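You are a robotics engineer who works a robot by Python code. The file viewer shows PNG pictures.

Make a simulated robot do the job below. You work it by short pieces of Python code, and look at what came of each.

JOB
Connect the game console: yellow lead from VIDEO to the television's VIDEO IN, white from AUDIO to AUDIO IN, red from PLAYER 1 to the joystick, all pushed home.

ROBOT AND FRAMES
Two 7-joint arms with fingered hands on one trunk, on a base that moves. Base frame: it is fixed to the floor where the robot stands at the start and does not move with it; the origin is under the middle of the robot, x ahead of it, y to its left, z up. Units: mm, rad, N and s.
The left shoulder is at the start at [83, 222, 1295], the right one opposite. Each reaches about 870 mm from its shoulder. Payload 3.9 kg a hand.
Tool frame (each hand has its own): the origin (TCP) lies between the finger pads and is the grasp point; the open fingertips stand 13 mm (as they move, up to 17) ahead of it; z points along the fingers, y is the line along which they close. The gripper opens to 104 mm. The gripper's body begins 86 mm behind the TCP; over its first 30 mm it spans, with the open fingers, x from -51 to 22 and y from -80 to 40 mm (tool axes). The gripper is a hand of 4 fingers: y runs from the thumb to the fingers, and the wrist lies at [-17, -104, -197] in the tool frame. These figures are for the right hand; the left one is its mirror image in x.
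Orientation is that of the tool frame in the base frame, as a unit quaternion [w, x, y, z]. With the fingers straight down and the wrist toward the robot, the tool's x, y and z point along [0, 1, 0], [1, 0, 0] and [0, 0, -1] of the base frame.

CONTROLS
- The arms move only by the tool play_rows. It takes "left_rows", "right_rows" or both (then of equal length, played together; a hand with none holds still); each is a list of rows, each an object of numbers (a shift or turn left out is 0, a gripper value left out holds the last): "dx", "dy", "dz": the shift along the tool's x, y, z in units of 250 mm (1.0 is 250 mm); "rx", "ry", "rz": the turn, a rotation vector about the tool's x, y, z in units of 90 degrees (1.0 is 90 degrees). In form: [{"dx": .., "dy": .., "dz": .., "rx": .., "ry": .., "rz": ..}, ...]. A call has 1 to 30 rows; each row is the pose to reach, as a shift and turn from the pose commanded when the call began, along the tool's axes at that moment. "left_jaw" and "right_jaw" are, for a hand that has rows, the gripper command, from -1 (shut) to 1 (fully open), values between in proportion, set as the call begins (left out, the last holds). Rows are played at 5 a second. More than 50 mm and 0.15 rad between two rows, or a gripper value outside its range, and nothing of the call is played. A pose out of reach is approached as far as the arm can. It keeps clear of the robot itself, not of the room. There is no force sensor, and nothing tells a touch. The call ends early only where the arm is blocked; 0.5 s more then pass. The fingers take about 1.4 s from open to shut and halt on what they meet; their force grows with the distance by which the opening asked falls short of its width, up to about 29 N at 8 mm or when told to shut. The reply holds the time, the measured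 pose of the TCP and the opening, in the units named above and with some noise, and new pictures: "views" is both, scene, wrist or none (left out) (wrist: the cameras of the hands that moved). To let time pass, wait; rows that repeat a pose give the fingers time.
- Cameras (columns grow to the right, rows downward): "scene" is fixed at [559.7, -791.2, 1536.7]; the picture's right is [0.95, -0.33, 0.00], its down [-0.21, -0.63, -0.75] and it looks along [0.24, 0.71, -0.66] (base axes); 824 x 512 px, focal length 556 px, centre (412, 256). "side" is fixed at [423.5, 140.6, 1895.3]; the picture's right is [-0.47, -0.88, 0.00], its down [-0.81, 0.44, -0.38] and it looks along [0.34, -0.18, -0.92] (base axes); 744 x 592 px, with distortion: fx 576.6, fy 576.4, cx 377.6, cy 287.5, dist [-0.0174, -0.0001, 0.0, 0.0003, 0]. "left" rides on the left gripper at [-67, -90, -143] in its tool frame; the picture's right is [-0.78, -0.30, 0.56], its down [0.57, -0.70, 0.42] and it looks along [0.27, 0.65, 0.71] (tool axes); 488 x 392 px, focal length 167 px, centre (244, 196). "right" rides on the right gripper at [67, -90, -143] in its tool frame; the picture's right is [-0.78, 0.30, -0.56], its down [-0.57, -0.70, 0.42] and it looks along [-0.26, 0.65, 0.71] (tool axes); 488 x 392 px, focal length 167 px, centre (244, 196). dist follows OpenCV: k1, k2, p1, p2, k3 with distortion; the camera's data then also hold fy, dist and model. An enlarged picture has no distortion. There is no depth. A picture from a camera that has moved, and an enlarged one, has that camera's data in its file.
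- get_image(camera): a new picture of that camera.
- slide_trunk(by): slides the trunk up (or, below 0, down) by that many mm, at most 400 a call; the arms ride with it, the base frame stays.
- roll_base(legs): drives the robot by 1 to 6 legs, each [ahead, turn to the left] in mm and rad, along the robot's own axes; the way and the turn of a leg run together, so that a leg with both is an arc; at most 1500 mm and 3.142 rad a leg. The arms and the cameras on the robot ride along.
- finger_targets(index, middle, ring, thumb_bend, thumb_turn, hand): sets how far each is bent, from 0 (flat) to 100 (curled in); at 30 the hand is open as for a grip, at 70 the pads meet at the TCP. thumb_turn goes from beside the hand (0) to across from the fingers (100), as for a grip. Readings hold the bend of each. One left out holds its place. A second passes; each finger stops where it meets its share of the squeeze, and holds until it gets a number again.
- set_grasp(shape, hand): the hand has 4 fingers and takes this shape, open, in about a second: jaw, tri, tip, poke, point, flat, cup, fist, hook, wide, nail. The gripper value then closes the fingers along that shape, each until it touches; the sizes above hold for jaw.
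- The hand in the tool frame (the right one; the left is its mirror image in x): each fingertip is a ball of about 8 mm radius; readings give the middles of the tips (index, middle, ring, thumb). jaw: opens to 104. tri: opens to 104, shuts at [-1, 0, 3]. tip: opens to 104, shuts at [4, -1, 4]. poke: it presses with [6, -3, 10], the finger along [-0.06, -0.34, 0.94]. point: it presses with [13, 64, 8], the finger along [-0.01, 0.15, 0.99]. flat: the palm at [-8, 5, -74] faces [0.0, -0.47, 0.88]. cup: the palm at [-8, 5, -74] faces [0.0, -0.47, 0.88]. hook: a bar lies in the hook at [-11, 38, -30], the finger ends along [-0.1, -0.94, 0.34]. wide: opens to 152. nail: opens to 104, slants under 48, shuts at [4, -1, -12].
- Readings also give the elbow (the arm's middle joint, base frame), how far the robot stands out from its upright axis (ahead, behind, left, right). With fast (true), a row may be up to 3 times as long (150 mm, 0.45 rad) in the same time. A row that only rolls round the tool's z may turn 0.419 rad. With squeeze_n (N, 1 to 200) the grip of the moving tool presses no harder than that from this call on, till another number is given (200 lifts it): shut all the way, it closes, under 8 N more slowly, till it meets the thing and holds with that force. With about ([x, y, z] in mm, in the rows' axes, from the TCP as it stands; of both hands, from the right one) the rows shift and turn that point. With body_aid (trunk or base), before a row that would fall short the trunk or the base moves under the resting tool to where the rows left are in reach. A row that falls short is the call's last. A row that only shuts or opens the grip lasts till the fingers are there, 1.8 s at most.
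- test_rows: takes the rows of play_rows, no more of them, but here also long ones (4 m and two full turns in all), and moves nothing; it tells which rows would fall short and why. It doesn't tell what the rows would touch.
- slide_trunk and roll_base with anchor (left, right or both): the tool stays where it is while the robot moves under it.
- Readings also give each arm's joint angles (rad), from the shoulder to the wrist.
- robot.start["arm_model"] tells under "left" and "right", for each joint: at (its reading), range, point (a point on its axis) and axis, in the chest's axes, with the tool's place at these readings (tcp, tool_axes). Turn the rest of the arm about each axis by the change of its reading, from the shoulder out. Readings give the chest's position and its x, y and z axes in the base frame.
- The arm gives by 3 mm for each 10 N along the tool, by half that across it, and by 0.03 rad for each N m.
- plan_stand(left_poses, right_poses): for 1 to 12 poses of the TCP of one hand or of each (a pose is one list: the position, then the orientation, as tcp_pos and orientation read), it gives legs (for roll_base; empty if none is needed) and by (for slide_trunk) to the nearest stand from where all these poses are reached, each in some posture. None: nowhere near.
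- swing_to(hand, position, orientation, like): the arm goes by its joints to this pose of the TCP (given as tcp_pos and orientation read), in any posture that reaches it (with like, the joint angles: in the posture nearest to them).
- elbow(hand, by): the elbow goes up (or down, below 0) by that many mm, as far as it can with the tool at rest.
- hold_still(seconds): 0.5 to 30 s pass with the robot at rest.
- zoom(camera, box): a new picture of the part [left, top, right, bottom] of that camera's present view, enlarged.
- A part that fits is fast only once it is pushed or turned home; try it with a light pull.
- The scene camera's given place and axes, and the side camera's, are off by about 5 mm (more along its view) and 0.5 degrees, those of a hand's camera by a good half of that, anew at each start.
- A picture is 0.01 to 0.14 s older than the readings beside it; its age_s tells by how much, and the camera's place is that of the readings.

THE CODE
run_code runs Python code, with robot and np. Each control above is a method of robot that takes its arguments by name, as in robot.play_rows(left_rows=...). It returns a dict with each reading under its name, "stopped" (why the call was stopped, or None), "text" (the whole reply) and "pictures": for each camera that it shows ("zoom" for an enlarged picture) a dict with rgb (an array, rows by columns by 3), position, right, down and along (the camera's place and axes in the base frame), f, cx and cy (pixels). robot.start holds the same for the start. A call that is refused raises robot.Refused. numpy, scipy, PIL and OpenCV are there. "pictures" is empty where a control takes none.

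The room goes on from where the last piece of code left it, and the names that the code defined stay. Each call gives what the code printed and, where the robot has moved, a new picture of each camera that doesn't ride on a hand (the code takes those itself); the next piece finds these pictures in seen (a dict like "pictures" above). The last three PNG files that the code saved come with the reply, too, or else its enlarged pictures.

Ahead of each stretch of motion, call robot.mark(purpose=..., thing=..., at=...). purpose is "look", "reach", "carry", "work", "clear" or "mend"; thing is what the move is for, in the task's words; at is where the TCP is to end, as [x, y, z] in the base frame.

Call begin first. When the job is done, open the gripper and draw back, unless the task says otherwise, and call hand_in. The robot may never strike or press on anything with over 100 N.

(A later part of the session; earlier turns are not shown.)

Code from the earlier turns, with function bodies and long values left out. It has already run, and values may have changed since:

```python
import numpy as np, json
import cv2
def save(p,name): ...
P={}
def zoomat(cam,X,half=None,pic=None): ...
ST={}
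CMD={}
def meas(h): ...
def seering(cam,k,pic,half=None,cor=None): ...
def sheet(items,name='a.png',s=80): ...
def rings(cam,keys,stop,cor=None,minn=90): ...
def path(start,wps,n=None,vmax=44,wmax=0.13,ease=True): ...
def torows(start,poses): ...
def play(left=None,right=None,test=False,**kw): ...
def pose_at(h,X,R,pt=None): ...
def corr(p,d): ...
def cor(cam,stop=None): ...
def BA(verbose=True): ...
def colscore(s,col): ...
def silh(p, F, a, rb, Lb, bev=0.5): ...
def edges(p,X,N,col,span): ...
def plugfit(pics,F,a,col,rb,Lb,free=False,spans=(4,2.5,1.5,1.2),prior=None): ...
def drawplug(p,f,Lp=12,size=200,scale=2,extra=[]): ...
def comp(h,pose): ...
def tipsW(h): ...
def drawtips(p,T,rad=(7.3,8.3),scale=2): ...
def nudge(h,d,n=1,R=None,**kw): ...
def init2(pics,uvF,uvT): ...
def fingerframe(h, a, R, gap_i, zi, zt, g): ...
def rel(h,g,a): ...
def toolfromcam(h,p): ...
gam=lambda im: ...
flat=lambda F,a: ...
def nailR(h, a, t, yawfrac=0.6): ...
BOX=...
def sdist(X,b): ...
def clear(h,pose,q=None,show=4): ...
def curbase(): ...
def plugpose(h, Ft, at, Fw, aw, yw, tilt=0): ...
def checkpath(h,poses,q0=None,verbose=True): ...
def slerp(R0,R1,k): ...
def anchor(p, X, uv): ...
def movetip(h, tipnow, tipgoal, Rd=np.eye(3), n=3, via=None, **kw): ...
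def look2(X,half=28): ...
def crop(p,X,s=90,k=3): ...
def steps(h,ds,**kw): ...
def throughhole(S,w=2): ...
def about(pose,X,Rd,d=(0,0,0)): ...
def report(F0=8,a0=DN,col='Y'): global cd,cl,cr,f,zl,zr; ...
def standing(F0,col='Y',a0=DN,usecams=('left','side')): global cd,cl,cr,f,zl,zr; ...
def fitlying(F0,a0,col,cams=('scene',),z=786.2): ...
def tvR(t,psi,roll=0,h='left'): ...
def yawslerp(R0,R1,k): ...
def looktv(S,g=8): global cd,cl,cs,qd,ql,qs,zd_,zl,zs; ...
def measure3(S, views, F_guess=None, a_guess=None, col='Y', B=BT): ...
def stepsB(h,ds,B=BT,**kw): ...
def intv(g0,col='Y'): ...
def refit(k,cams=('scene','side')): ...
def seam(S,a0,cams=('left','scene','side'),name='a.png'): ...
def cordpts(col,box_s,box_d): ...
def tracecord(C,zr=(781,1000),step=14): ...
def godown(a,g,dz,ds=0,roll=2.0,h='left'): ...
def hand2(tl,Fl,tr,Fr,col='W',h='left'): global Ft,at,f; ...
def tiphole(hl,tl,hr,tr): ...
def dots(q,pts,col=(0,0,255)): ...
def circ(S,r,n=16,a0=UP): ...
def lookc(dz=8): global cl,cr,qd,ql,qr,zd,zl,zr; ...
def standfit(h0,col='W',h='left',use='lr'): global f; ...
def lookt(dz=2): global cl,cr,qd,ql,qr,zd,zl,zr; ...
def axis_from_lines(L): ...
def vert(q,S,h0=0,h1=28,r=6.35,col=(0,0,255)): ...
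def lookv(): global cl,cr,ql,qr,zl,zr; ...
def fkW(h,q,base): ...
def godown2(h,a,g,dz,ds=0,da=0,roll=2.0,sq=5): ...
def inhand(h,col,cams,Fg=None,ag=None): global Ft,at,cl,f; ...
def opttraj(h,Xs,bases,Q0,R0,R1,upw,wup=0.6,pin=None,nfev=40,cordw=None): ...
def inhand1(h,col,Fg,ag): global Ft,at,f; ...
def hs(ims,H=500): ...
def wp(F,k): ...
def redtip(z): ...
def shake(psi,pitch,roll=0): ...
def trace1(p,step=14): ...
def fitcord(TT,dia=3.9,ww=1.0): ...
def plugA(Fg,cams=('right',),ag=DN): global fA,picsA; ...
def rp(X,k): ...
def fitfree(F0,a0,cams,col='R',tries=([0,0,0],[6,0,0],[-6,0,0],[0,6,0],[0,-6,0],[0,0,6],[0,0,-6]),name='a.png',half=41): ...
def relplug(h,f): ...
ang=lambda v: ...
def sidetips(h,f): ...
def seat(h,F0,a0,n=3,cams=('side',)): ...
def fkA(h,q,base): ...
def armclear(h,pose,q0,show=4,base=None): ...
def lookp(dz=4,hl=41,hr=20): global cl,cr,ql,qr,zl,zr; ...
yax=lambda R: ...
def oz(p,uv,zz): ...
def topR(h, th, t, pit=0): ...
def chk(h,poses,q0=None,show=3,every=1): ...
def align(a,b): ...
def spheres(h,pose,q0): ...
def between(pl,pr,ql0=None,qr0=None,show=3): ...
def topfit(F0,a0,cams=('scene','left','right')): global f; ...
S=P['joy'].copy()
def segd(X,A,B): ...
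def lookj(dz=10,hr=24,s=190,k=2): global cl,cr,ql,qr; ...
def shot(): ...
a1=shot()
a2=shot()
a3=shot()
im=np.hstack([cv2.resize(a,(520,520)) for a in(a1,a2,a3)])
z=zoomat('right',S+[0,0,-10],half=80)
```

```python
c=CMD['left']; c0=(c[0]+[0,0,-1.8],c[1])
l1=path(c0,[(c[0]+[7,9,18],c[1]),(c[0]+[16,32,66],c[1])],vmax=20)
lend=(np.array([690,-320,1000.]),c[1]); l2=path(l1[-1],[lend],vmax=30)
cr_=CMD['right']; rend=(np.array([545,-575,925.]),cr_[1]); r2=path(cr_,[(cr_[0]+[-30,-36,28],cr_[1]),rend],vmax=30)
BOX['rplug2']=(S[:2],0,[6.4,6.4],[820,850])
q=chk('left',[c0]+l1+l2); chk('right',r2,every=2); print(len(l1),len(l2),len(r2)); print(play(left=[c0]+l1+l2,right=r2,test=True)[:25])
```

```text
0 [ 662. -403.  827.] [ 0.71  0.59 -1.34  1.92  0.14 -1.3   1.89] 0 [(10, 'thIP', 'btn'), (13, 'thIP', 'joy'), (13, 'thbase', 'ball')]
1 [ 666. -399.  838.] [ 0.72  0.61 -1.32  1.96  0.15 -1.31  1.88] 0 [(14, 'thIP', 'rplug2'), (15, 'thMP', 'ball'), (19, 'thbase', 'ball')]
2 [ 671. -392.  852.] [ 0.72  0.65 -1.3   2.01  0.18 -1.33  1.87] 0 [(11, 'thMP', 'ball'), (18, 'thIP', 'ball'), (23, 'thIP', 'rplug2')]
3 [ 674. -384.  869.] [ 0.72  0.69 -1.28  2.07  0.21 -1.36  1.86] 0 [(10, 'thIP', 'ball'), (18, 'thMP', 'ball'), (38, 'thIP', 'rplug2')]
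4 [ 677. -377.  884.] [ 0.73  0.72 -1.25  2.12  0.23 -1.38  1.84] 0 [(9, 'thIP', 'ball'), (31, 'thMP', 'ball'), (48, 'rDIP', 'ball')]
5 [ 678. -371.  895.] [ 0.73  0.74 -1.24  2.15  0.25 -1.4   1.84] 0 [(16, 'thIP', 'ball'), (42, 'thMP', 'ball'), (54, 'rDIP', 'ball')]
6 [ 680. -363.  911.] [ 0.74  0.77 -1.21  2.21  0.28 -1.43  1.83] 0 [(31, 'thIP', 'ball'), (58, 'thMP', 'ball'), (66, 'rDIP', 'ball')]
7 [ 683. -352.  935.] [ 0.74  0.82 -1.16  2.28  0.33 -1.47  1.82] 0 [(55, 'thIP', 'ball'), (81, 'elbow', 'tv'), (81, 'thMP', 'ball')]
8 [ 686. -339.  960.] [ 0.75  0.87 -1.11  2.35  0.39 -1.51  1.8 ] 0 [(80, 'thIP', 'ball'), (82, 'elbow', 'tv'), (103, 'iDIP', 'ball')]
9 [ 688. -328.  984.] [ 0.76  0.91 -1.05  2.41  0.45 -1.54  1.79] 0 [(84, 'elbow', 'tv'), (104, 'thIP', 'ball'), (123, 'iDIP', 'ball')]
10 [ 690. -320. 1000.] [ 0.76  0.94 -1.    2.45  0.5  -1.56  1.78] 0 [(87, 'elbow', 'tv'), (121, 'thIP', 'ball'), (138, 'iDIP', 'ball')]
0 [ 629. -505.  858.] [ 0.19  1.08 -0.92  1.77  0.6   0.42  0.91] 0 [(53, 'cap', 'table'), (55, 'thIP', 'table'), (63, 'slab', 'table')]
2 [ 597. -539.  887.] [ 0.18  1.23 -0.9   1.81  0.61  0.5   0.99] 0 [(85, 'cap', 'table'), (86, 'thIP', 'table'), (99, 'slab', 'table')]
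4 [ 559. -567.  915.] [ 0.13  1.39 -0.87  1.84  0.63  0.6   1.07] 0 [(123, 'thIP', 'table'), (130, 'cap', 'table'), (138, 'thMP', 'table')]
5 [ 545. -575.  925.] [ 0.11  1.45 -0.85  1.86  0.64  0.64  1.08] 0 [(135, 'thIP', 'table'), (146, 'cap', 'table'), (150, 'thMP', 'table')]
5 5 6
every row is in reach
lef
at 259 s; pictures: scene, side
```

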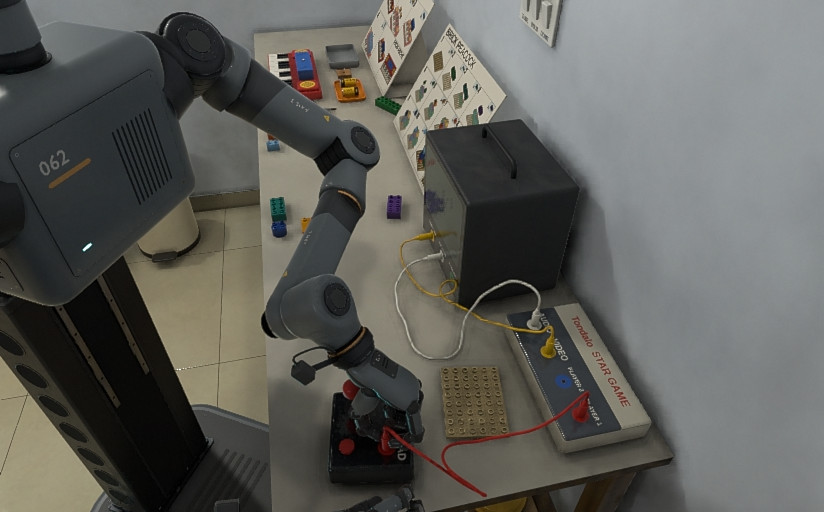

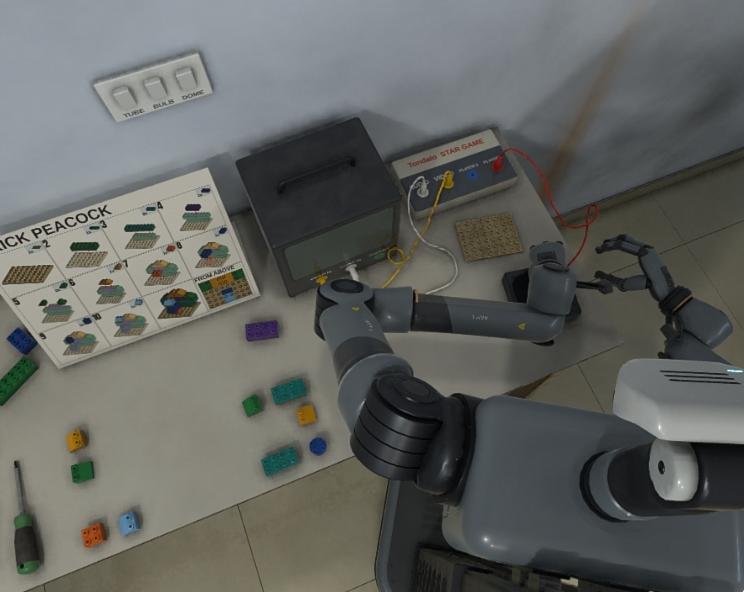

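```python
l1=path(c0,[(c[0]+[11,8,16],c[1]),(c[0]+[18,12,76],c[1])],vmax=20)
lend=(np.array([690,-345,1000.]),c[1]); l2=path(l1[-1],[lend],vmax=30)
chk('left',l1+l2[:1],show=2)
robot.mark(purpose='clear',thing='red plug at the joystick',at=list(np.round(lend[0])))
r=play(left=[c0,c0]+l1,left_jaw=-0.6,squeeze_n=5)
a1=shot(); save(np.clip(255*(a1/255.)**0.75,0,255).astype(np.uint8),'a.png')
r=play(left=l2,right=r2,left_jaw=1,right_jaw=1)
```

```text
0 [ 670. -398.  837.] [ 0.72  0.62 -1.32  1.96  0.16 -1.3   1.88] 0 [(13, 'thIP', 'rplug2'), (14, 'thMP', 'ball')]
1 [ 675. -394.  853.] [ 0.73  0.65 -1.3   2.    0.19 -1.32  1.86] 0 [(14, 'thMP', 'ball'), (20, 'thIP', 'ball')]
2 [ 678. -393.  872.] [ 0.74  0.67 -1.27  2.04  0.22 -1.36  1.85] 0 [(18, 'thIP', 'ball'), (25, 'thMP', 'ball')]
3 [ 680. -392.  891.] [ 0.76  0.68 -1.24  2.08  0.26 -1.39  1.83] 0 [(25, 'thIP', 'ball'), (41, 'thMP', 'ball')]
4 [ 680. -391.  905.] [ 0.78  0.69 -1.22  2.1   0.29 -1.42  1.82] 0 [(35, 'thIP', 'ball'), (55, 'thMP', 'ball')]
5 [ 682. -382.  925.] [ 0.78  0.73 -1.19  2.17  0.33 -1.45  1.81] 0 [(48, 'thIP', 'ball'), (72, 'thMP', 'ball')]
left t 261.8 rows 7 pos [ 682.3 -391.1  905.4] err [2.01 0.35 0.41] rot err [0.11 0.15 0.02] w 21.8 q [0.785, 0.695, -1.223, 2.103, 0.298, -1.415, 1.831]
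left t 263.5 rows 6 pos [ 688.9 -344.8 1001.5] err [-1.1  0.2  1.5] rot err [0.11 0.15 0.02] w 104.1 q [0.813, 0.857, -1.019, 2.374, 0.51, -1.583, 1.78]
right t 263.5 rows 6 pos [ 543.  -576.6  926.1] err [-2.  -1.6  1.1] rot err [ 0.12 -0.1  -0.09] w 96.4 q [0.099, 1.449, -0.845, 1.852, 0.634, 0.646, 1.093]
at 264 s; pictures: scene, side, a.png
```

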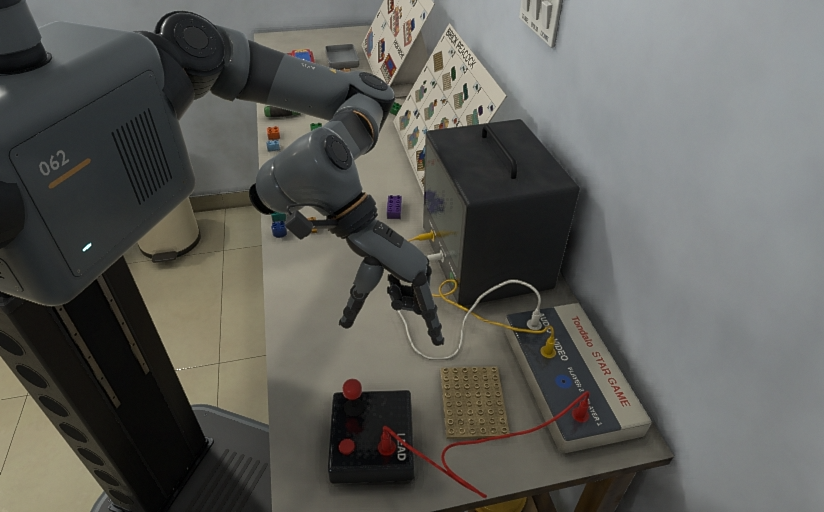

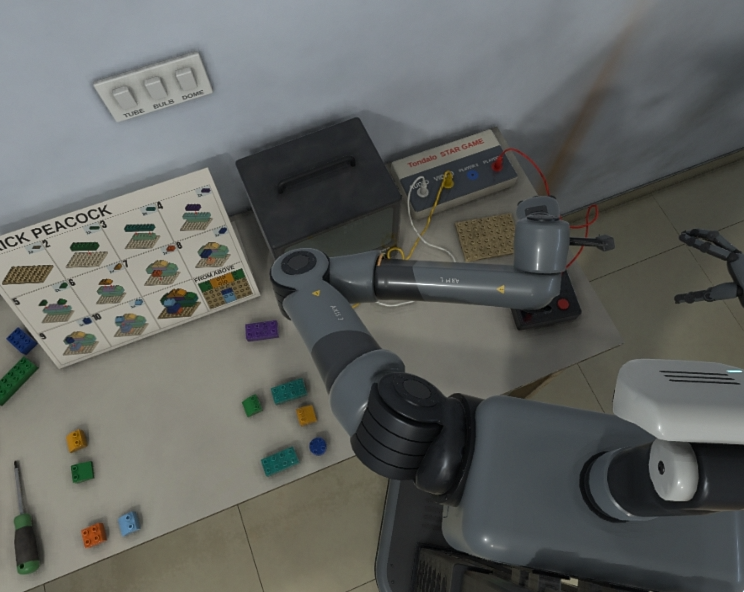

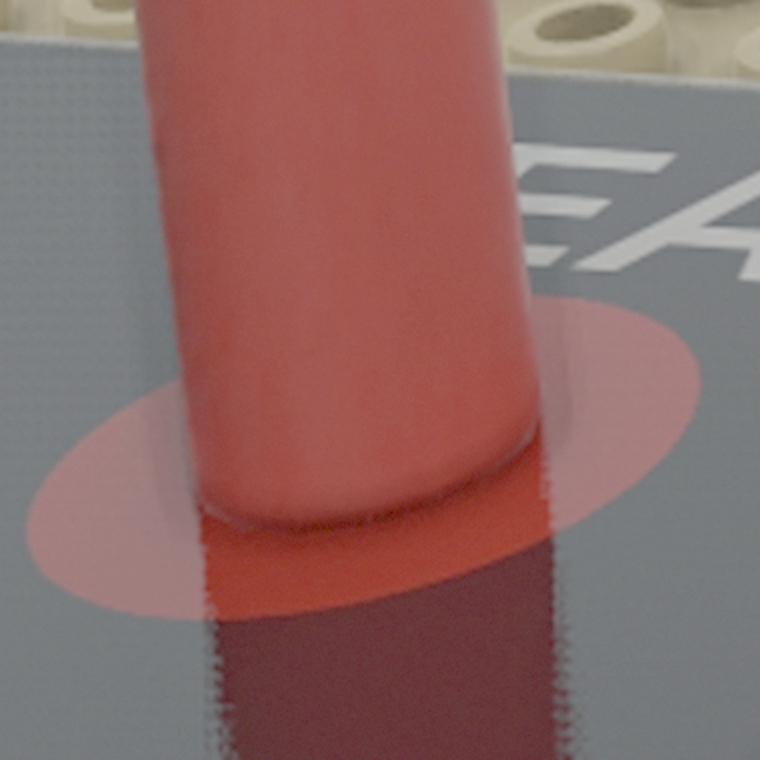

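```python
rows=[]
for cam in('right','scene'):
    ims=[]
    for k in('tvV','tvA','cA','cV','cP1','joy'):
        X=P[k]+(np.array([-8,0,0]) if k.startswith('tv') else np.array([0,0,8]))
        try:
            z=cor(cam)(zoomat(cam,X,half=41 if cam=='right' else None)); D=np.linalg.norm(z['position']-X); s=int(24*z['f']/D)
            im=crop(z,X,s=s,k=2)['rgb']; ims.append(cv2.resize(im,(260,260),interpolation=cv2.INTER_AREA))
        except Exception as e: print(cam,k,e); ims.append(np.zeros((260,260,3),np.uint8))
    rows.append(np.hstack(ims))
im=np.vstack(rows); save(np.clip(255*(im/255.)**0.75,0,255).astype(np.uint8),'a.png')
s0=robot.start['pictures']['scene']['rgb']; s1=robot.get_image(camera='scene')['pictures']['scene']['rgb']
d0=robot.start['pictures']['side']['rgb']; d1=robot.get_image(camera='side')['pictures']['side']['rgb']
save(np.hstack([s0,s1]),'b.png'); save(np.hstack([d0,d1]),'c.png')
```

```text
at 276 s; pictures: a.png, b.png, c.png
```

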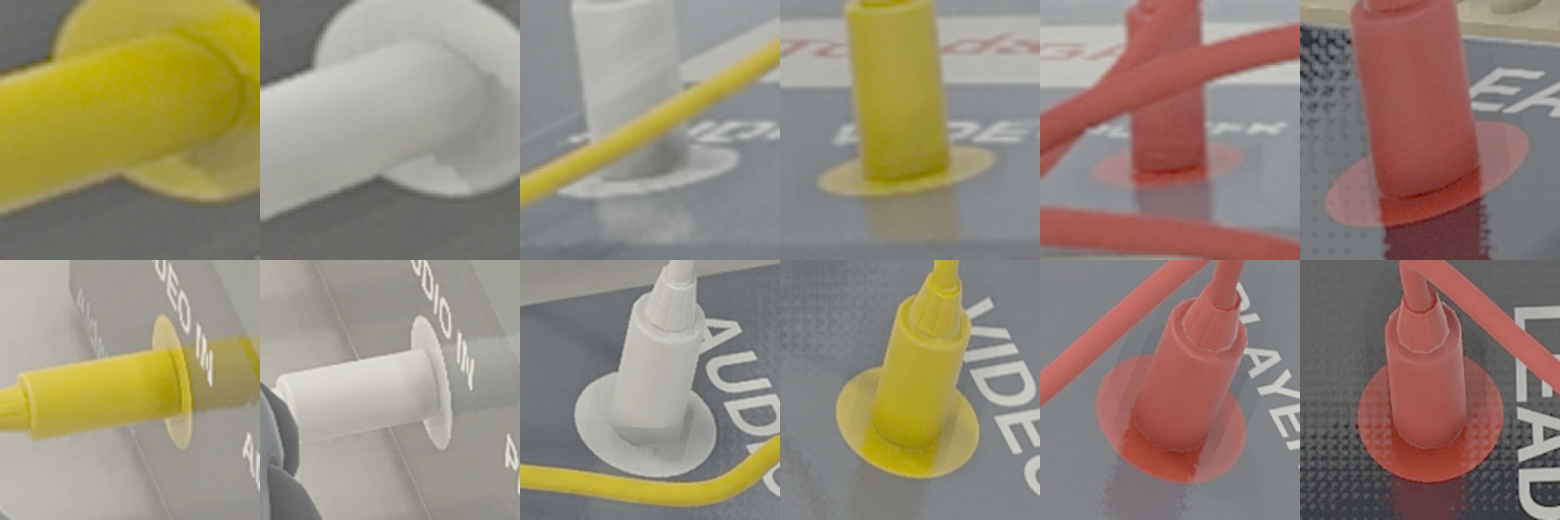

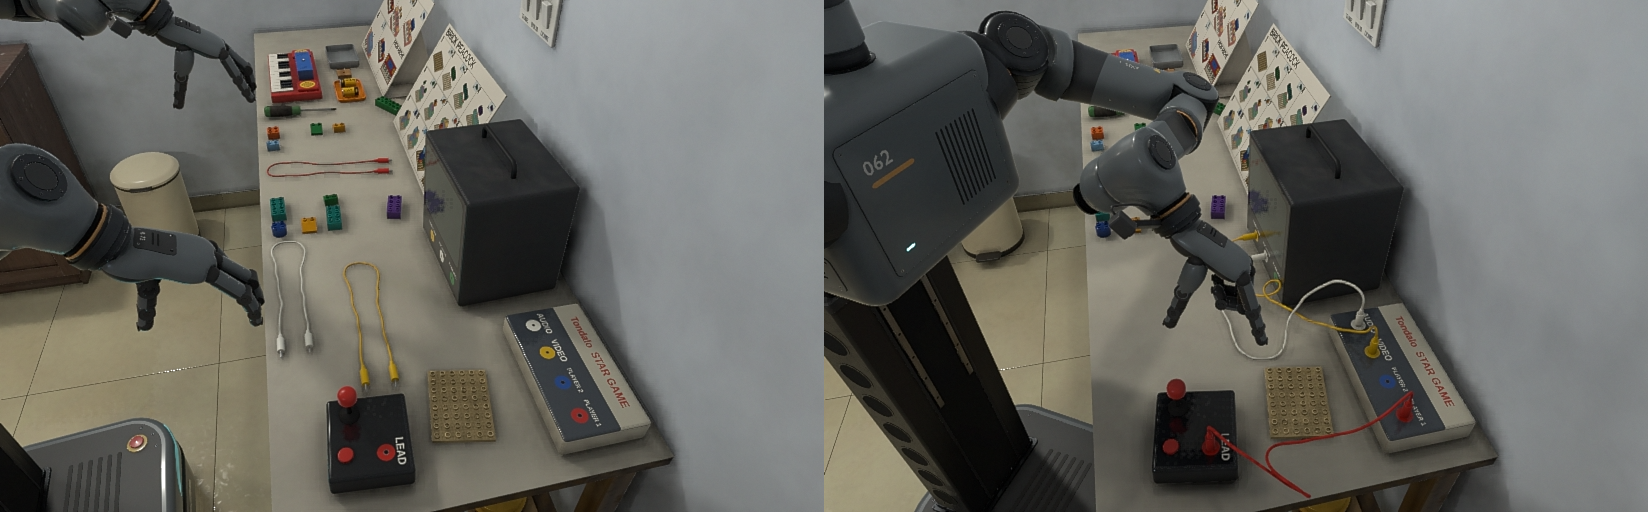

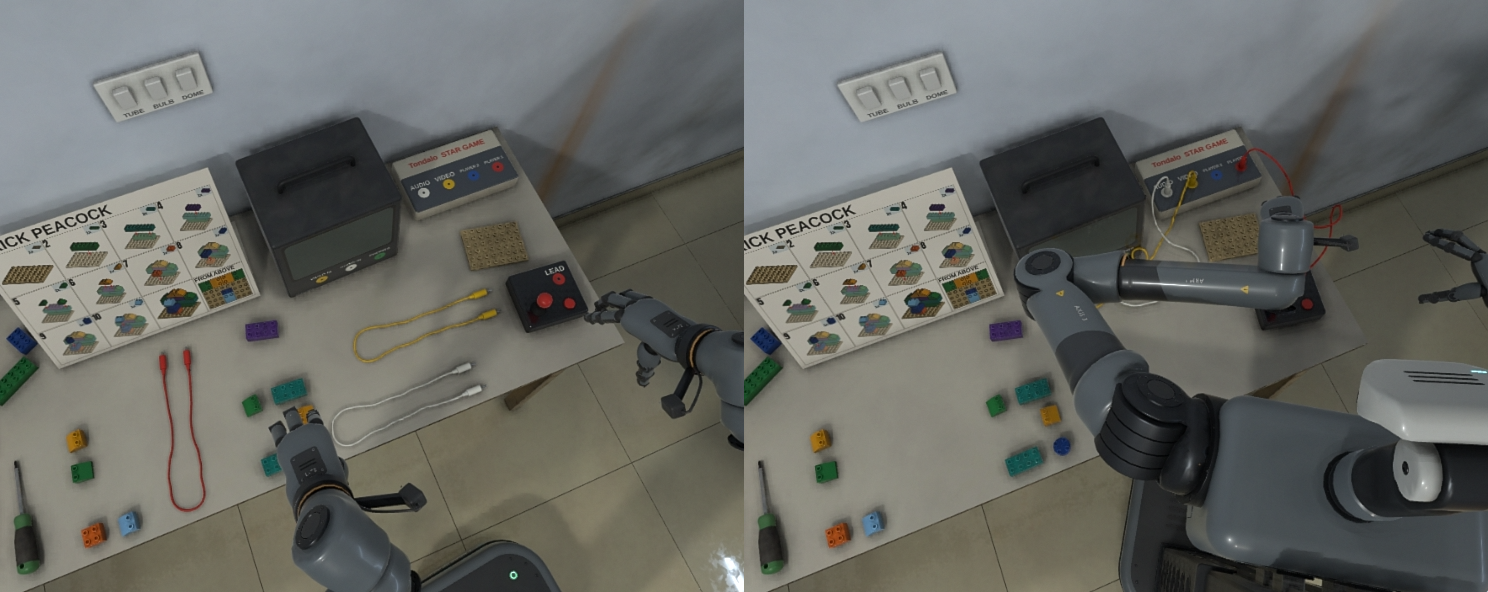

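Request:
hand_in()

```text
Handed in.
```

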